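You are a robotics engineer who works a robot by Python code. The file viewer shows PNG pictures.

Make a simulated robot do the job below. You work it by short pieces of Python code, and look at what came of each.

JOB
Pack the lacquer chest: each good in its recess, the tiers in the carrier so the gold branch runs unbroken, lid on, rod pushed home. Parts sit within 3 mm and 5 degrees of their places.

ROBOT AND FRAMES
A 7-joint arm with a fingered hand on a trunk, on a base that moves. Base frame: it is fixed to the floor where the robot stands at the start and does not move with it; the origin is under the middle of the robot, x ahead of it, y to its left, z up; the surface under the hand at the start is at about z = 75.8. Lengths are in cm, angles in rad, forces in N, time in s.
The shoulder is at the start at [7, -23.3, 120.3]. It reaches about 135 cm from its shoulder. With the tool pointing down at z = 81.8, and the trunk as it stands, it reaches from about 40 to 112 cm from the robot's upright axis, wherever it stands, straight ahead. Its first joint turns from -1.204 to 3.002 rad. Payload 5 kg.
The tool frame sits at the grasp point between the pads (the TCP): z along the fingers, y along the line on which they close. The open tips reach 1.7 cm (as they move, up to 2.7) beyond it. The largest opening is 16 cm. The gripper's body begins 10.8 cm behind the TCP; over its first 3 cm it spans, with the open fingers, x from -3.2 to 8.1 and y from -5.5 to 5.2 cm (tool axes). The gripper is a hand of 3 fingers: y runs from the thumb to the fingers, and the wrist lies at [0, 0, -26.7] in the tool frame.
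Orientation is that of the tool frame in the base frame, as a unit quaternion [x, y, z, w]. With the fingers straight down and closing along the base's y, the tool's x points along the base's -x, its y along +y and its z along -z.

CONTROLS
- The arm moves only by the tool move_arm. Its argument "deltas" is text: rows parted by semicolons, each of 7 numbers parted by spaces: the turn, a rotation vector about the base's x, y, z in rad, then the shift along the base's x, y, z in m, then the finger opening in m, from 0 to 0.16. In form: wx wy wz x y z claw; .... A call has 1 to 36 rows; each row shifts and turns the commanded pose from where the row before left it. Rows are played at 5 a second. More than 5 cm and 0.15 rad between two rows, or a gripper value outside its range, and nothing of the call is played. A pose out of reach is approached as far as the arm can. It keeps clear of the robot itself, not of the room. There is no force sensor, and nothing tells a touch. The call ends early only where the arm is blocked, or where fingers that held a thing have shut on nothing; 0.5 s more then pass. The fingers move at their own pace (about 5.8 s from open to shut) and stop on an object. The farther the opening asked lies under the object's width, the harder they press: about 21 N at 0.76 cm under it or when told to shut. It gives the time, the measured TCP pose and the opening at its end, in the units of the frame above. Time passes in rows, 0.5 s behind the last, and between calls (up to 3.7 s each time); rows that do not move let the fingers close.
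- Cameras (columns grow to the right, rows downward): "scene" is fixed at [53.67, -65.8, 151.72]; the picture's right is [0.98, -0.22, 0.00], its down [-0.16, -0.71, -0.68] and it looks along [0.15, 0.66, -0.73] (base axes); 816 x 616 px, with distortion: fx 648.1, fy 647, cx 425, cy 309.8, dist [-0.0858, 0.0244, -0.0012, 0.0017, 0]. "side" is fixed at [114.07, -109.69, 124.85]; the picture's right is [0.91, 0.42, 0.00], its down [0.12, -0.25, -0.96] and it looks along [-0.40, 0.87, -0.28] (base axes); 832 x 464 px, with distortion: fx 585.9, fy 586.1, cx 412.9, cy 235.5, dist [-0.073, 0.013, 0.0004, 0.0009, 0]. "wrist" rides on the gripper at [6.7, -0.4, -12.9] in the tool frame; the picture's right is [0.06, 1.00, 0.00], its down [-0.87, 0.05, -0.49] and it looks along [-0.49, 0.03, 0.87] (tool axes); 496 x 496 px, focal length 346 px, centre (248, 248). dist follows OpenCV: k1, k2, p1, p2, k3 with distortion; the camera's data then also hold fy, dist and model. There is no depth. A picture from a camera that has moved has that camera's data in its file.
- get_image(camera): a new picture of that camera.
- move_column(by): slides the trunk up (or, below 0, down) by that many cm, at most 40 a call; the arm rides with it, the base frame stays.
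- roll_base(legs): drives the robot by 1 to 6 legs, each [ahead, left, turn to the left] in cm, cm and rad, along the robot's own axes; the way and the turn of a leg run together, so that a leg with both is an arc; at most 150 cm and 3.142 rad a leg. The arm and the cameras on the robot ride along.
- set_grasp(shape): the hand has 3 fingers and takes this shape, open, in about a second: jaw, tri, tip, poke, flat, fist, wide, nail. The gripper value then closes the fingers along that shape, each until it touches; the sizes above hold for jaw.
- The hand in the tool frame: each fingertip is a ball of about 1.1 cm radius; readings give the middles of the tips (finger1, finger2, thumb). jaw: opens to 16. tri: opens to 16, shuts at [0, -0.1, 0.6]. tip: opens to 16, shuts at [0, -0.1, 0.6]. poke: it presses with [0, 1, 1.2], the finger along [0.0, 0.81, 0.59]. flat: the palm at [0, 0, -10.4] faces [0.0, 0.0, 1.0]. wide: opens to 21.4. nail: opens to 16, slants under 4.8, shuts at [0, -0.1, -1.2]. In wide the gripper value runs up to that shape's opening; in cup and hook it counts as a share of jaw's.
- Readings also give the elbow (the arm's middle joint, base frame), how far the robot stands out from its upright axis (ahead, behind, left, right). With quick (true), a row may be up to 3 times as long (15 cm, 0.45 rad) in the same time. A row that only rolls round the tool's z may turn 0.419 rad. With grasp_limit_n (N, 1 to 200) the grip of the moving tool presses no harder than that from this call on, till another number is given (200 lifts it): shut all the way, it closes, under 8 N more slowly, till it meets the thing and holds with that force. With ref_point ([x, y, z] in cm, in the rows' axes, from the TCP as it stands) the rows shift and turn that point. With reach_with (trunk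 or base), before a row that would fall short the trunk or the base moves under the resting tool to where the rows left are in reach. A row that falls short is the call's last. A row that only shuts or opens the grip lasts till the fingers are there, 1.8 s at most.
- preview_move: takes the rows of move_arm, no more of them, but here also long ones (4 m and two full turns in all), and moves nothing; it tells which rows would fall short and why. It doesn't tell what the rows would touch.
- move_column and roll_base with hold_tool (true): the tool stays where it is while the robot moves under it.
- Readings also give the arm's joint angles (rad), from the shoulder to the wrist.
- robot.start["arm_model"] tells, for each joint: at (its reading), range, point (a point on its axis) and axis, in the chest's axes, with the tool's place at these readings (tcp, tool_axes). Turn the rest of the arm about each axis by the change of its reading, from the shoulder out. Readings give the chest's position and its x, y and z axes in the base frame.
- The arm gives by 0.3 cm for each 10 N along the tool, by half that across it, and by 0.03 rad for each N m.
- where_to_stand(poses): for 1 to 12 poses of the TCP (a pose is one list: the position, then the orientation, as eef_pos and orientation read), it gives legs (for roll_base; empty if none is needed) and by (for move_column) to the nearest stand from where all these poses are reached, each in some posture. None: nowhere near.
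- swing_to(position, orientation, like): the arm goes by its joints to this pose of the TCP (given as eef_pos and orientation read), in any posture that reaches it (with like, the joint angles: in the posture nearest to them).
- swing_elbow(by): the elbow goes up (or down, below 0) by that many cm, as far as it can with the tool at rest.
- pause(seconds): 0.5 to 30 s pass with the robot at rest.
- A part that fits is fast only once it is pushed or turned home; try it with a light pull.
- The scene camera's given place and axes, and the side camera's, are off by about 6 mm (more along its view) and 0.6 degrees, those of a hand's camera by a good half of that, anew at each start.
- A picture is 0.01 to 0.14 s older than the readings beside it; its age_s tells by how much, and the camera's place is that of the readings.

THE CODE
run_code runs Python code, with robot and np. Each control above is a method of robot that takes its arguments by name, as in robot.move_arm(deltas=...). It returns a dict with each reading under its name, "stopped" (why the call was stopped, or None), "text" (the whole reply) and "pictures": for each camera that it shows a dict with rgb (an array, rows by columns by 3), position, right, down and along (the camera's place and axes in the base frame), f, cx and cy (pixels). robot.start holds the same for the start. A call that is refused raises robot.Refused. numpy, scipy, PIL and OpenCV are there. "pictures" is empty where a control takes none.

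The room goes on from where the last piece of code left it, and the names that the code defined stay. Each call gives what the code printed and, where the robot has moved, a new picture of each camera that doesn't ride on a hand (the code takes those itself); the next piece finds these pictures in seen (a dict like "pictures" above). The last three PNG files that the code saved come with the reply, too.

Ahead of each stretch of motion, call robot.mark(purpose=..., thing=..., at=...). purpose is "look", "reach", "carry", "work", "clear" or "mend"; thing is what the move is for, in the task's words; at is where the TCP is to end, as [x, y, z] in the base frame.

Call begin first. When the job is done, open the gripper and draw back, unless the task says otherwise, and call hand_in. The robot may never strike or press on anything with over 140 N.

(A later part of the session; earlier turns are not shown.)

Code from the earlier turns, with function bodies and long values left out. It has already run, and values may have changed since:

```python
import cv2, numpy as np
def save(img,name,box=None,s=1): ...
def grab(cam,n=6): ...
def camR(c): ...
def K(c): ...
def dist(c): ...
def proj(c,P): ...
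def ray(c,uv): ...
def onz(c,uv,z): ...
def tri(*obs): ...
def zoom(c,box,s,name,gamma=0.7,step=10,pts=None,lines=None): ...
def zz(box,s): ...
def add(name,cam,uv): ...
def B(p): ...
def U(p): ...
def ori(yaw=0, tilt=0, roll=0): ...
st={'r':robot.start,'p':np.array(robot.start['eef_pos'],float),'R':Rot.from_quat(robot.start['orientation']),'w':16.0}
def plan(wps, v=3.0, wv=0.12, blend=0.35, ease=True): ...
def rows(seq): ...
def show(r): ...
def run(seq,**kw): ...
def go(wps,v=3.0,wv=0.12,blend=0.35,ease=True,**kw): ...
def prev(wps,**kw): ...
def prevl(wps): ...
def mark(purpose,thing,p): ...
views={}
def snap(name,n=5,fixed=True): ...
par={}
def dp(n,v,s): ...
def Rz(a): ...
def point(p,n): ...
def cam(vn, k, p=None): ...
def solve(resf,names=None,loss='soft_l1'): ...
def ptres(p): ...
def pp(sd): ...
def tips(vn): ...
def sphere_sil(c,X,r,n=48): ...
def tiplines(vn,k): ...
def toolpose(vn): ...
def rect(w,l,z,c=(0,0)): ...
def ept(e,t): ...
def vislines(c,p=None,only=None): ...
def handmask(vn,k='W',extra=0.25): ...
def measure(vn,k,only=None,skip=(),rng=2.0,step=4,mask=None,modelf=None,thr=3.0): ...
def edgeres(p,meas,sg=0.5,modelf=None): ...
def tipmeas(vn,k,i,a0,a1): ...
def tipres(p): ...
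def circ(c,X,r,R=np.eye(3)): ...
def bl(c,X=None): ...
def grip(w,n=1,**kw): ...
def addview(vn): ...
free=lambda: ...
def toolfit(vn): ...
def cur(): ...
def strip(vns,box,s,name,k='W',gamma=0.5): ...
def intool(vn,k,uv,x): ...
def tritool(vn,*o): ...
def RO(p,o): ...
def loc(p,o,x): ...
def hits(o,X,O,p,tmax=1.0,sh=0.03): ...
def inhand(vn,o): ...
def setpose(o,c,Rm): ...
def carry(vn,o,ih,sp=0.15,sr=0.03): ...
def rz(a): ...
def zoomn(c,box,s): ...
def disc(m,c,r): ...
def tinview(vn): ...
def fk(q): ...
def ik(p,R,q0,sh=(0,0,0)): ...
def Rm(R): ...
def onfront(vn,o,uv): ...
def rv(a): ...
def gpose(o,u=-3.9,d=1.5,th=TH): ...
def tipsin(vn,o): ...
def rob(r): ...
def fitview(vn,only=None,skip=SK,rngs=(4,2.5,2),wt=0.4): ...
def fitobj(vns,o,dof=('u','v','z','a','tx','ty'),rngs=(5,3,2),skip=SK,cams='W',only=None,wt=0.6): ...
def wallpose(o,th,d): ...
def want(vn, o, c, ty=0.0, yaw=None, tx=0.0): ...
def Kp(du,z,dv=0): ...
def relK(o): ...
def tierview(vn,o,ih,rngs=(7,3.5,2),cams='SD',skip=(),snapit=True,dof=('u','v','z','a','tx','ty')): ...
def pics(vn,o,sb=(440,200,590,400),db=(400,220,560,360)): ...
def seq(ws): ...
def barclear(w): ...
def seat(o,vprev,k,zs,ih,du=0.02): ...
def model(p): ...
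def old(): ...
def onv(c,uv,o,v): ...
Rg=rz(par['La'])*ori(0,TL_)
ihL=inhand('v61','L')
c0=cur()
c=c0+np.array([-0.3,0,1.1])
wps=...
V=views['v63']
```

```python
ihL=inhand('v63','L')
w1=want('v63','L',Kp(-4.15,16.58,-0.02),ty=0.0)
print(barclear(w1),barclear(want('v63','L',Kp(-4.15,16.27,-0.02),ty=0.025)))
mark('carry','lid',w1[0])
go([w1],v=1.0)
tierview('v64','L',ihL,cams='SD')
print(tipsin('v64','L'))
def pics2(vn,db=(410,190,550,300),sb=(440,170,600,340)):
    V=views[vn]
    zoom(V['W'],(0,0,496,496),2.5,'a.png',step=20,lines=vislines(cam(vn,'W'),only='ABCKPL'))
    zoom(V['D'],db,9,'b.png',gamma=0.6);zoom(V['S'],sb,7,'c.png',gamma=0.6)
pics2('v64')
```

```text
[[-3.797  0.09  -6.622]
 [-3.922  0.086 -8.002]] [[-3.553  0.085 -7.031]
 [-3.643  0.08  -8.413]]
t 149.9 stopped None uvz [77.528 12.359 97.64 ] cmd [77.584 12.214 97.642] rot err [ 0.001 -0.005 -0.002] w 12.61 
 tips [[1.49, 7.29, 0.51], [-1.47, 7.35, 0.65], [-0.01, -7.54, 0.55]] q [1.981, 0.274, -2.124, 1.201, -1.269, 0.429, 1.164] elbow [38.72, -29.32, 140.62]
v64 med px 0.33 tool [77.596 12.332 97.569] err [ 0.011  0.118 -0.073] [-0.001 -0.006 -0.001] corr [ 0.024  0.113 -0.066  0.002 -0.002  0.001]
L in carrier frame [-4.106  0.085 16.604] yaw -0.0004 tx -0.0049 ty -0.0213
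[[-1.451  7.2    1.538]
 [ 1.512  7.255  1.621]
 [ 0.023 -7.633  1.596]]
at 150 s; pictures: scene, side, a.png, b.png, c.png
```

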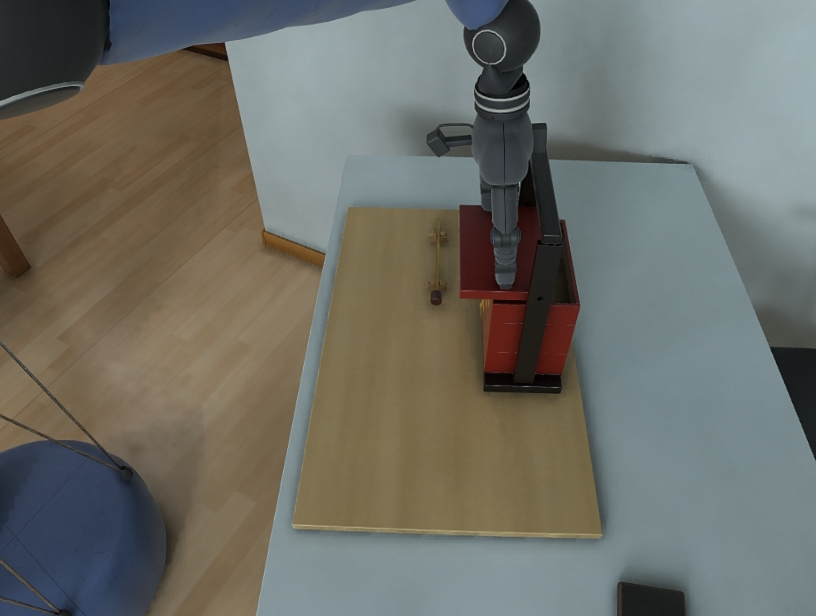

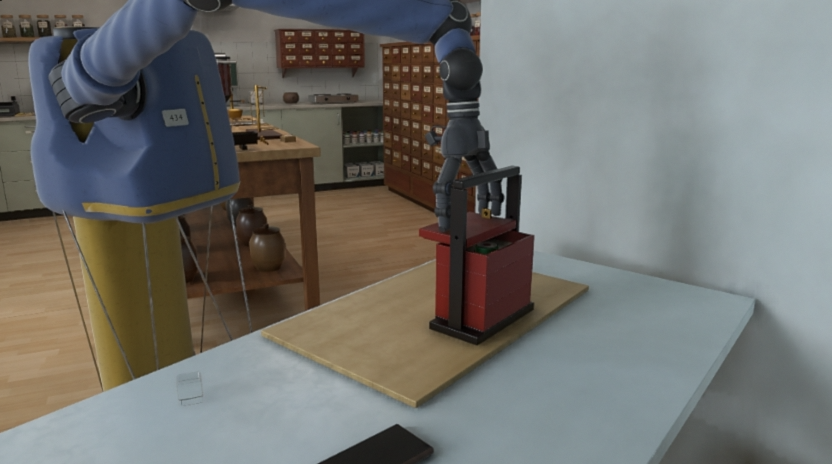

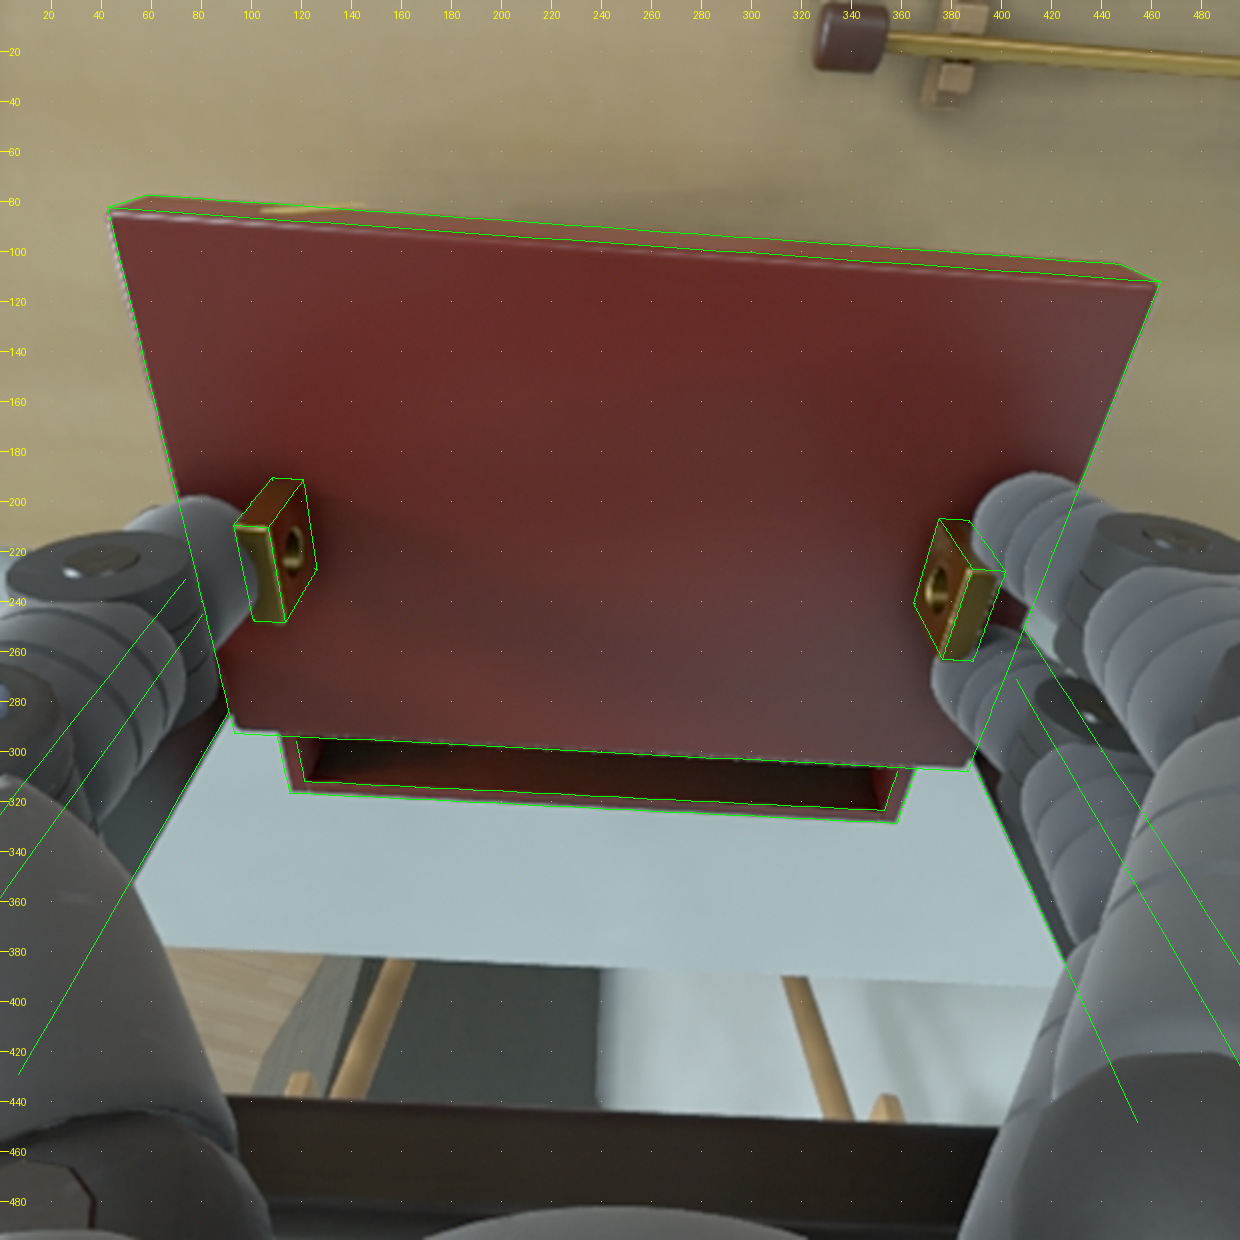

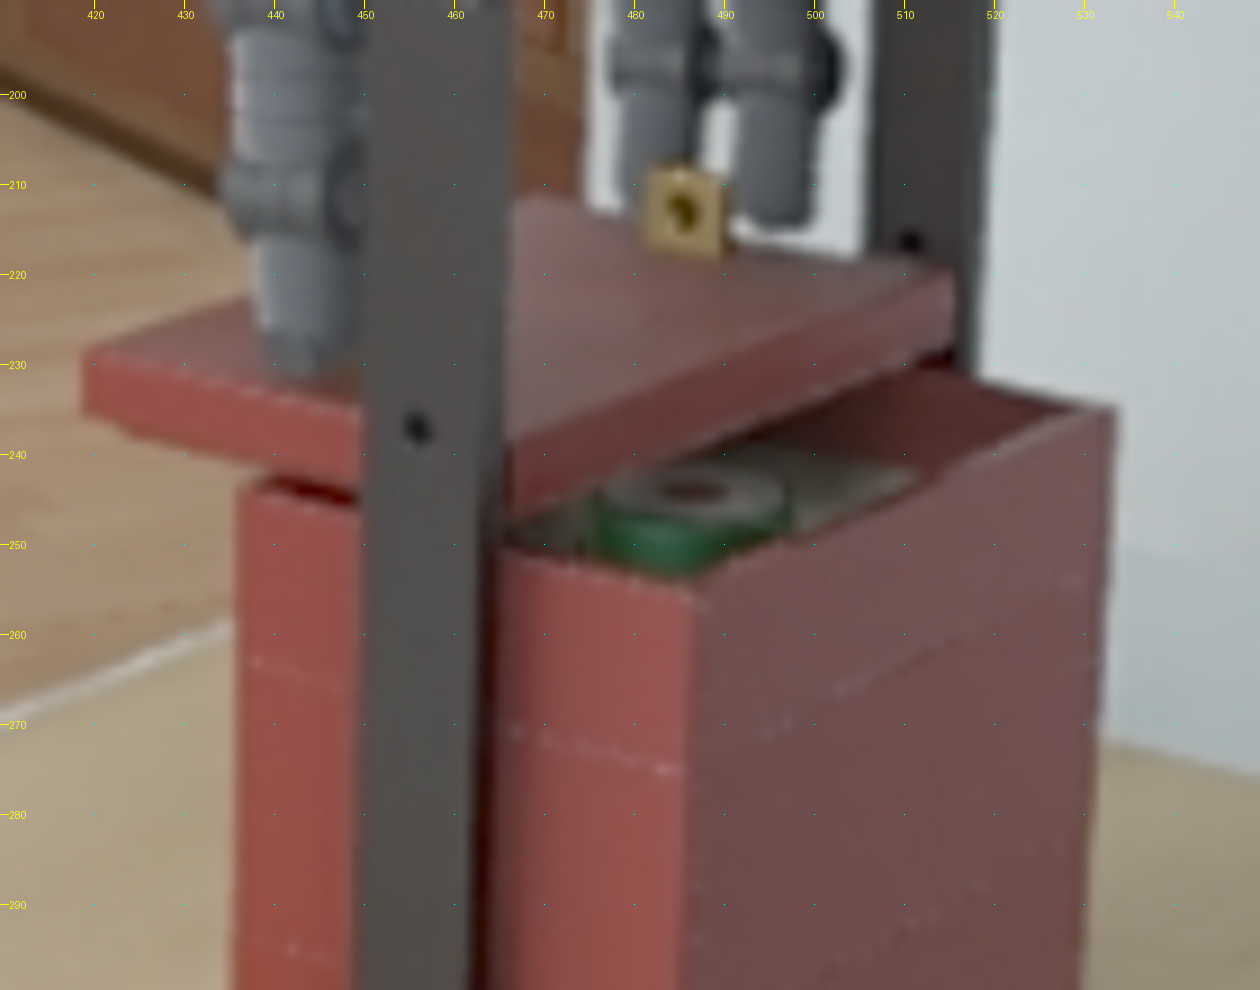

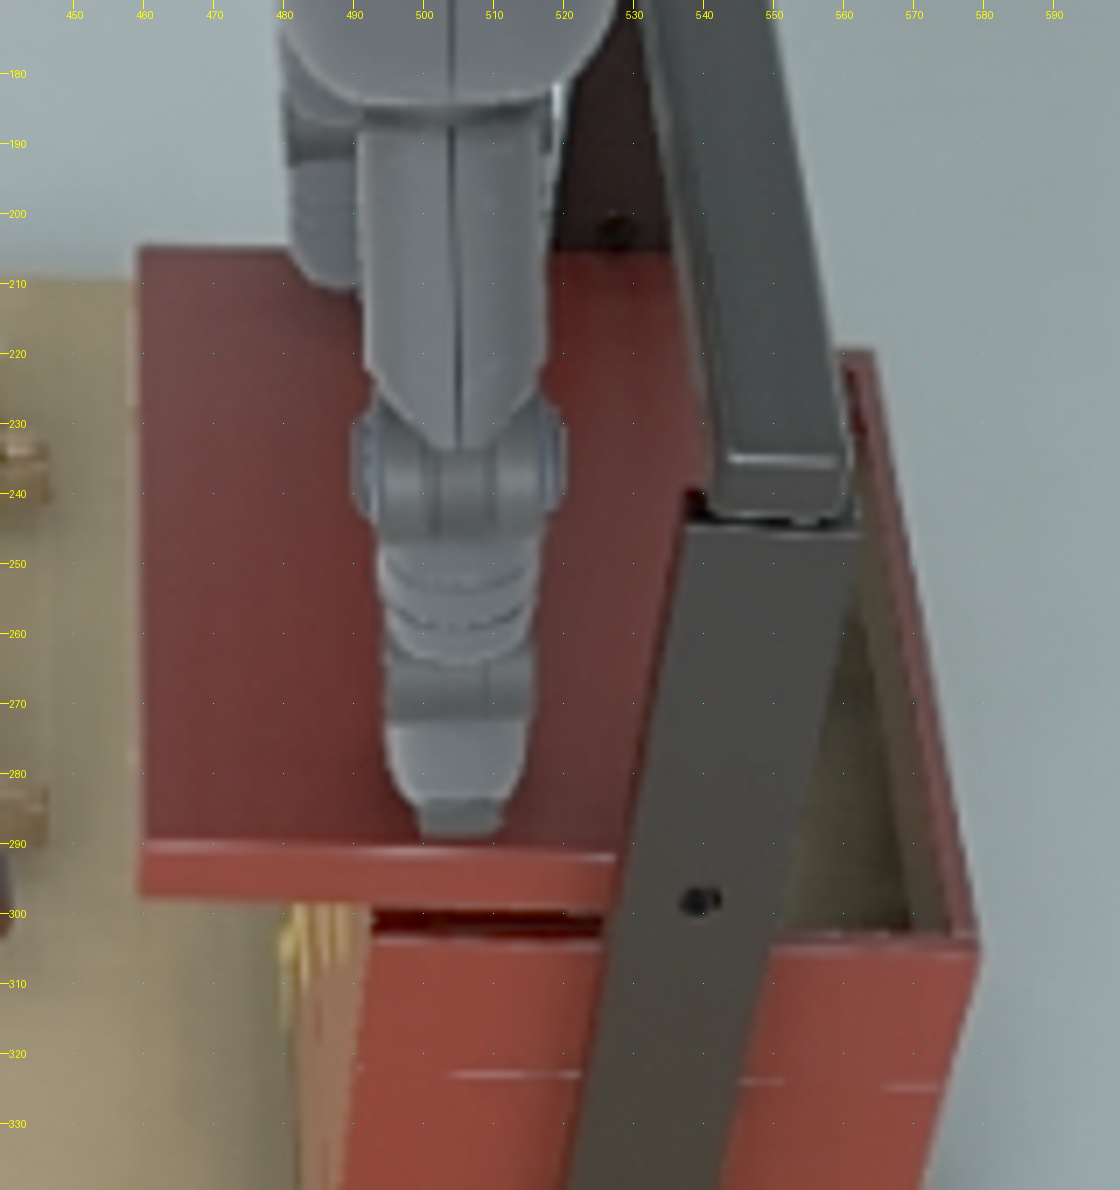

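```python
ihL=inhand('v64','L')
w1=want('v64','L',Kp(-4.1,16.5,-0.03),ty=-0.01);w2=want('v64','L',Kp(-4.1,16.38,-0.03),ty=-0.003);w3=want('v64','L',Kp(-4.1,16.29,-0.03),ty=0.0)
print(barclear(w3))
mark('carry','lid',w3[0])
run(seq([w1,w2,w3]))
tierview('v65','L',ihL,cams='SD')
print(tipsin('v65','L'));pics2('v65')
```

```text
[[-3.588  0.255 -7.02 ]
 [-3.684  0.257 -8.401]]
t 150.9 stopped None uvz [77.675 12.107 97.45 ] cmd [77.671 12.08  97.328] rot err [-0.004 -0.004 -0.   ] w 12.56 
 tips [[1.49, 7.29, 0.51], [-1.47, 7.35, 0.65], [-0.08, -7.43, 0.49]] q [1.974, 0.269, -2.128, 1.178, -1.276, 0.452, 1.145] elbow [38.66, -28.93, 140.05]
v65 med px 0.30 tool [77.684 12.16  97.309] err [ 0.013  0.08  -0.02 ] [-0.005 -0.008 -0.   ] corr [-0.014  0.107 -0.044  0.002 -0.001  0.001]
L in carrier frame [-4.107 -0.099 16.383] yaw 0.0003 tx -0.0043 ty 0.0059
[[-1.461  7.214  1.489]
 [ 1.5    7.27   1.595]
 [ 0.083 -7.508  1.619]]
at 151 s; pictures: scene, side, a.png, b.png, c.png
```

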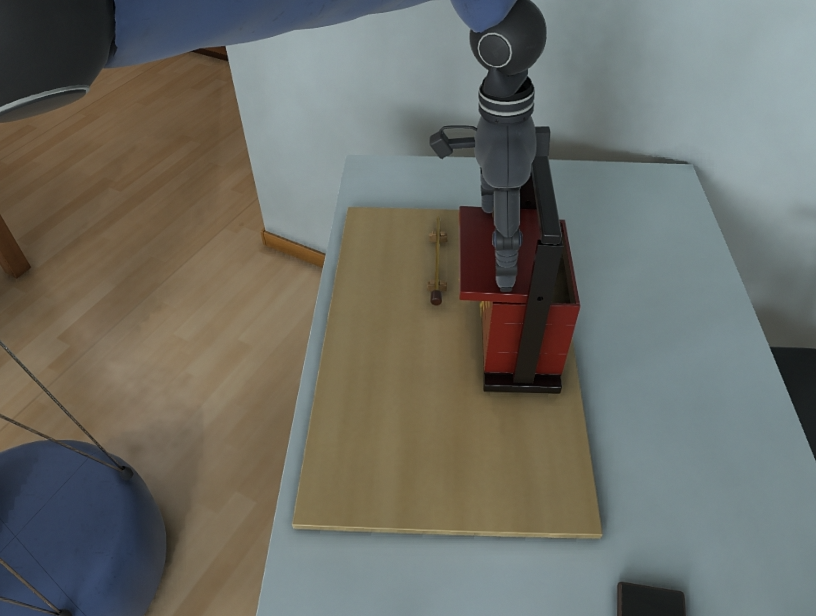

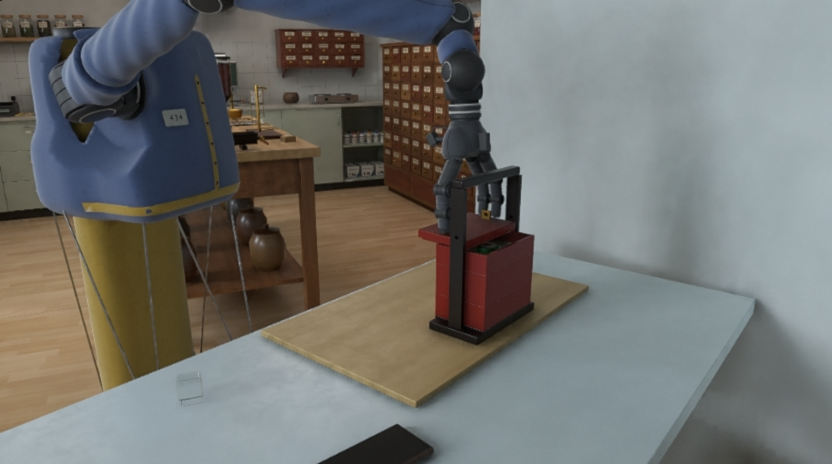

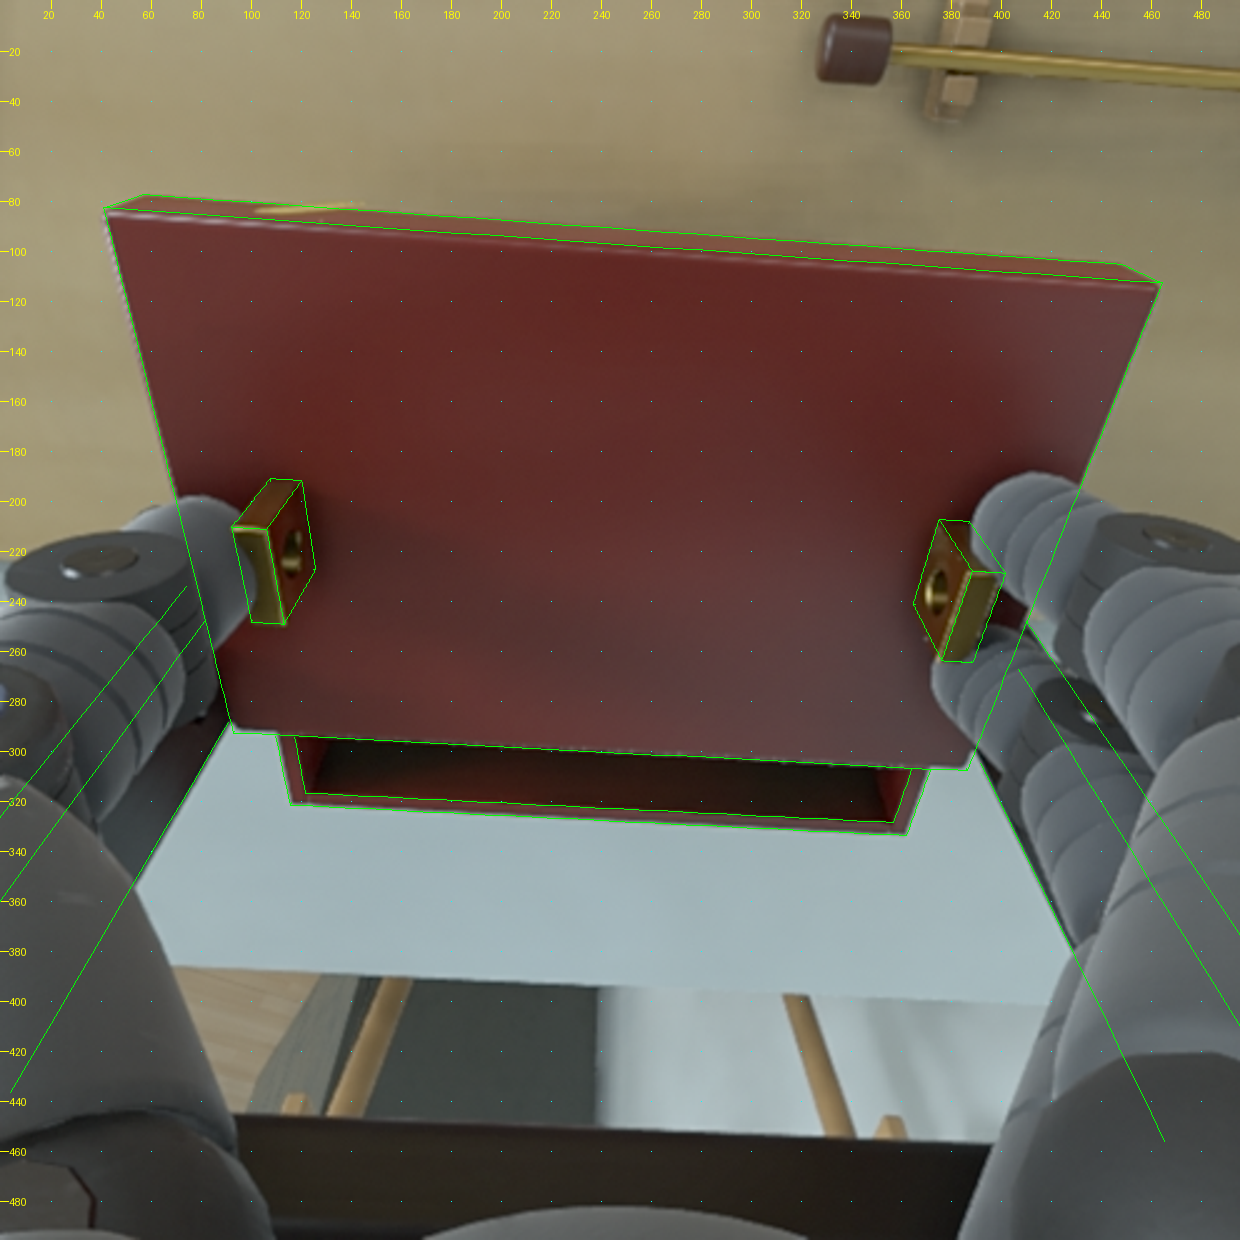

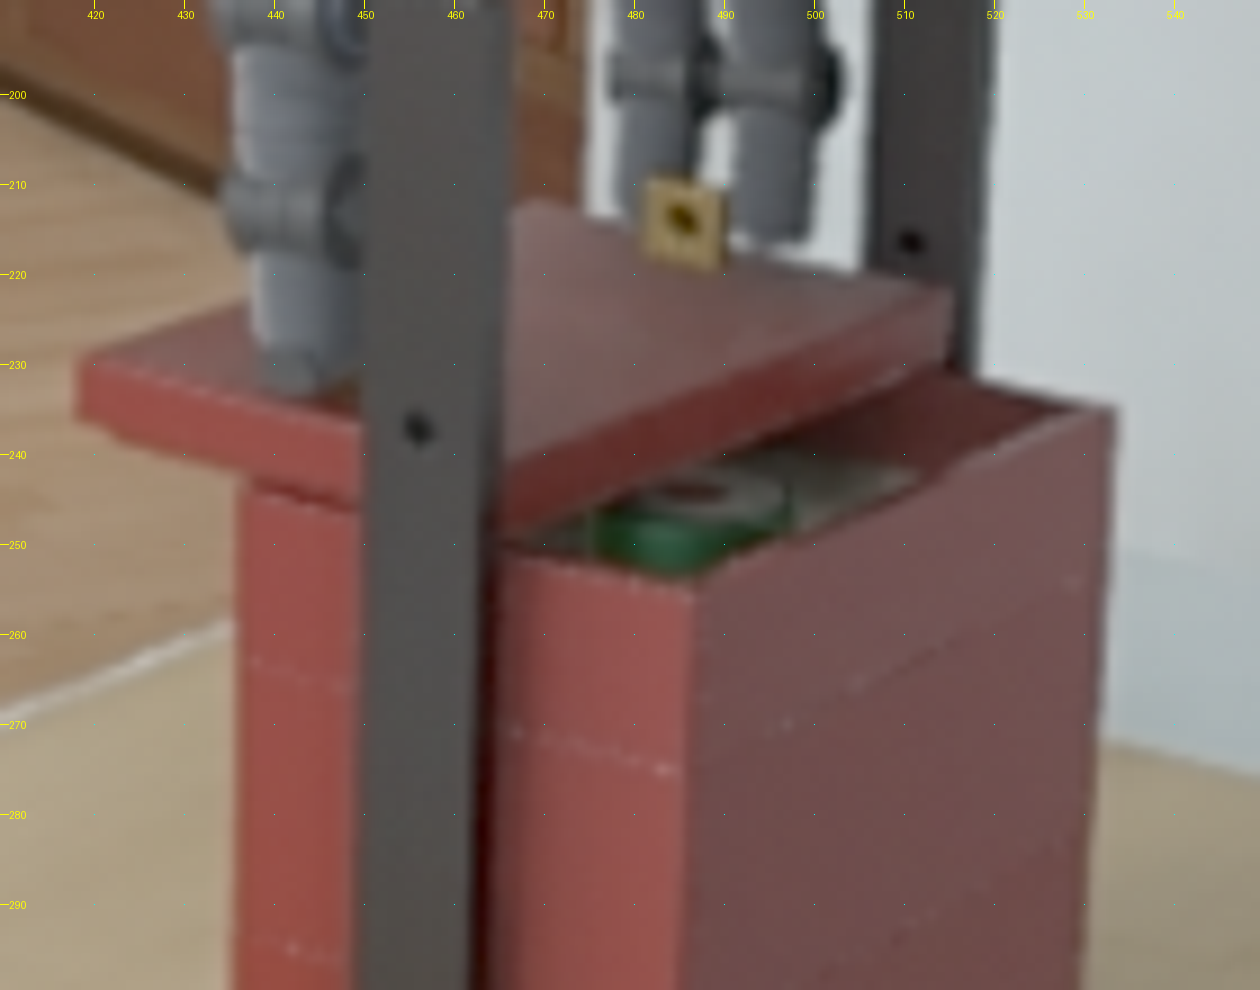

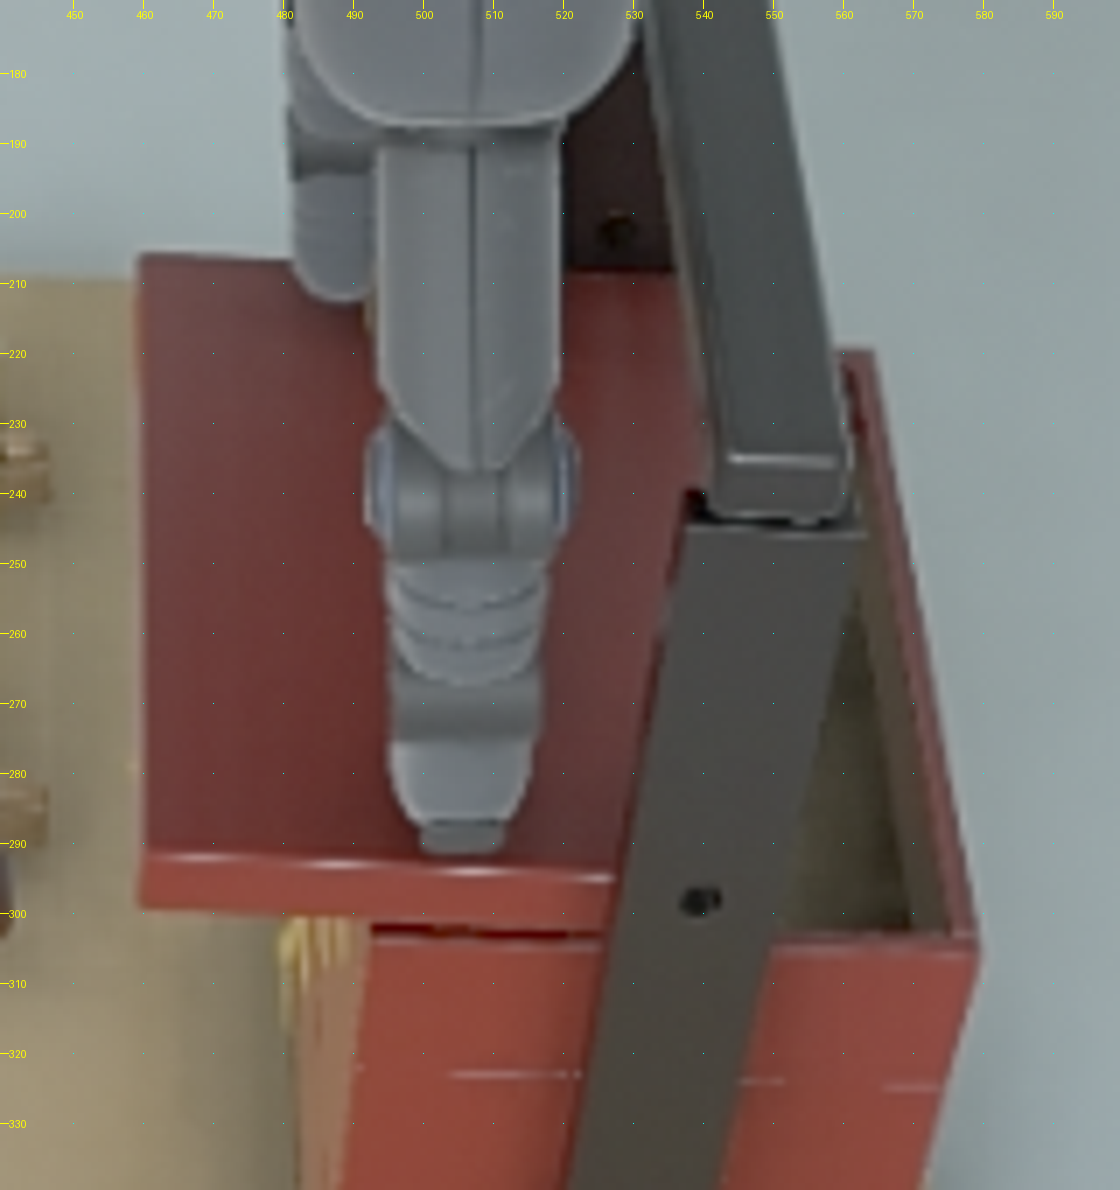

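```python
ihL=inhand('v65','L')
c0=cur();R0_=st['R']
a=c0+[0,0.06,-0.02];b=c0+[0,0.065,-0.12]
Rb=rv([0,0.008,0])*R0_
mark('carry','lid',b)
run(seq([(a,R0_,0),(b,Rb,0)]))
tierview('v66','L',ihL,cams='SD')
print(tipsin('v66','L'));pics2('v66')
```

```text
t 151.5 stopped None uvz [77.684 12.233 97.38 ] cmd [77.671 12.145 97.208] rot err [-0.001 -0.002 -0.002] w 12.57 
 tips [[1.49, 7.29, 0.51], [-1.47, 7.32, 0.63], [-0.08, -7.43, 0.49]] q [1.972, 0.265, -2.128, 1.166, -1.283, 0.463, 1.138] elbow [38.79, -28.65, 140.1]
v66 med px 0.32 tool [77.673 12.13  97.356] err [ 0.002 -0.015  0.148] [-0.003 -0.001 -0.001] corr [-0.076  0.092 -0.013 -0.002 -0.001  0.001]
L in carrier frame [-4.131 -0.117 16.457] yaw 0.0002 tx -0.0033 ty 0.0101
[[-1.468  7.206  1.48 ]
 [ 1.493  7.23   1.574]
 [ 0.071 -7.517  1.59 ]]
at 152 s; pictures: scene, side, a.png, b.png, c.png
```

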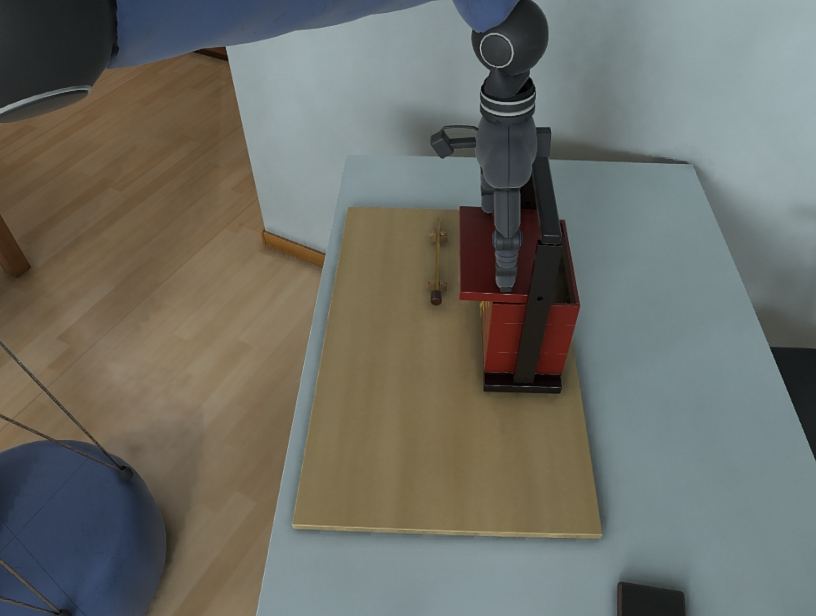

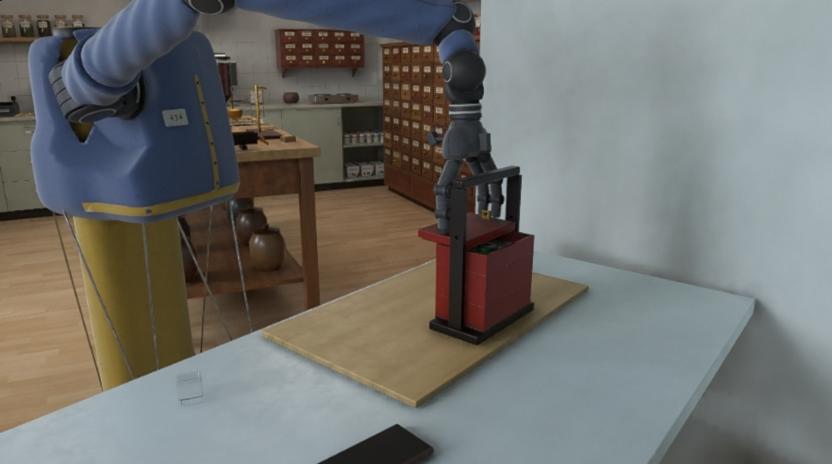

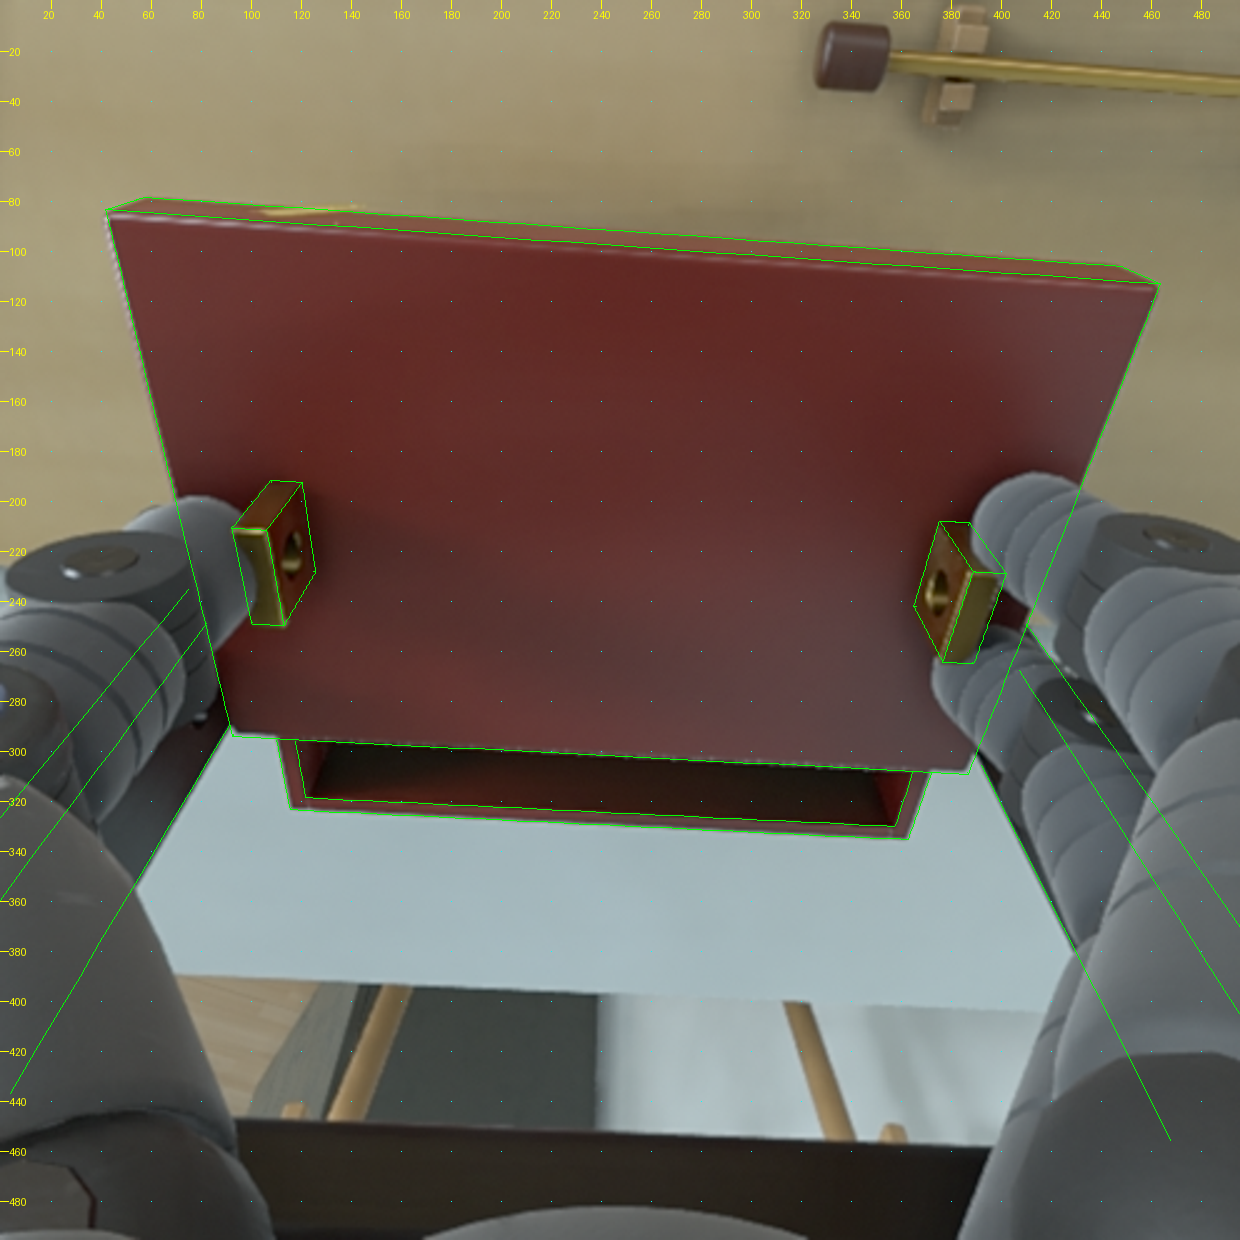

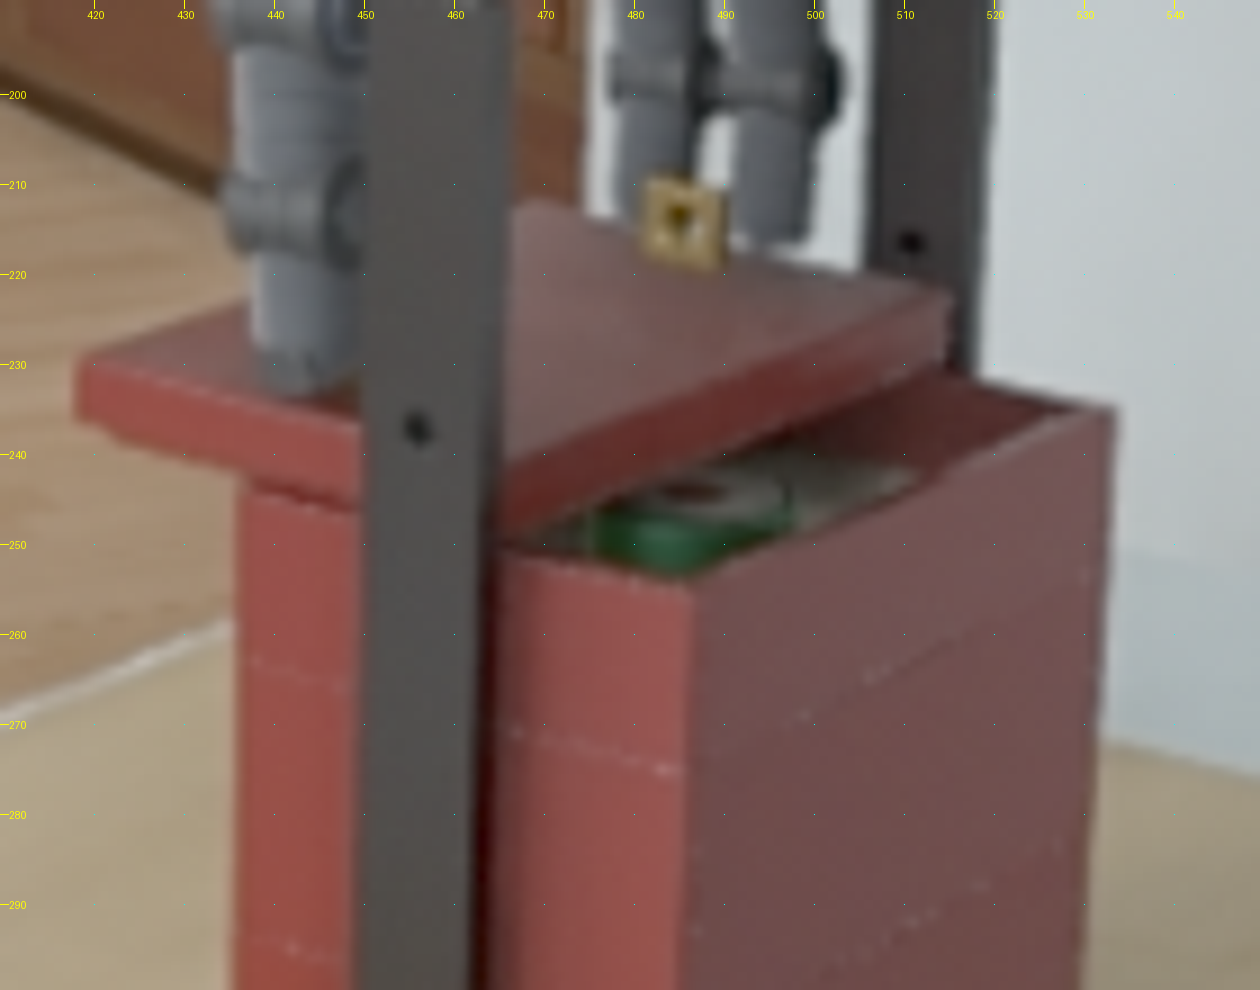

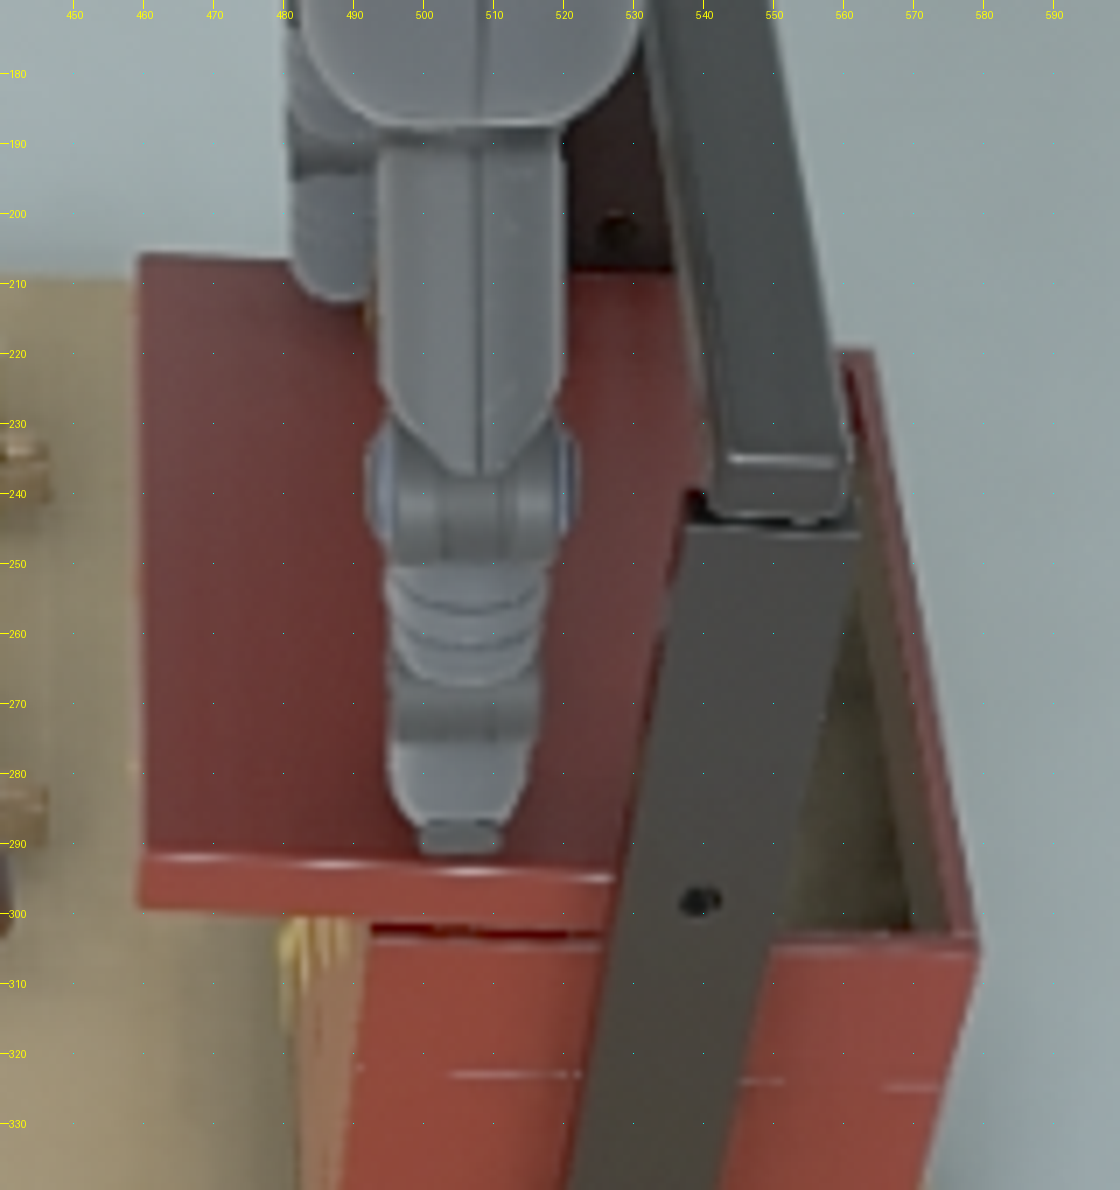

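```python
ihL=inhand('v66','L')
c0=cur();R0_=st['R']
a=c0+[0.02,0.03,0.19]
mark('carry','lid',a)
run(seq([(a,R0_,0)]))
tierview('v67','L',ihL,cams='SD')
print(tipsin('v67','L'));pics2('v67')
```

```text
t 151.9 stopped None uvz [77.662 12.238 97.43 ] cmd [77.691 12.175 97.398] rot err [-0.001 -0.002 -0.002] w 12.57 
 tips [[1.49, 7.29, 0.51], [-1.47, 7.32, 0.63], [-0.08, -7.43, 0.49]] q [1.972, 0.265, -2.128, 1.168, -1.285, 0.464, 1.138] elbow [38.79, -28.65, 140.1]
v67 med px 0.33 tool [77.616 12.168 97.307] err [-0.075 -0.007 -0.091] [-0.003 -0.007 -0.   ] corr [ 0.044  0.089 -0.139  0.002 -0.001  0.001]
L in carrier frame [-4.144 -0.098 16.399] yaw -0.0007 tx -0.0048 ty -0.0009
[[-1.484  7.218  1.507]
 [ 1.477  7.247  1.586]
 [ 0.079 -7.503  1.589]]
at 152 s; pictures: scene, side, a.png, b.png, c.png
```

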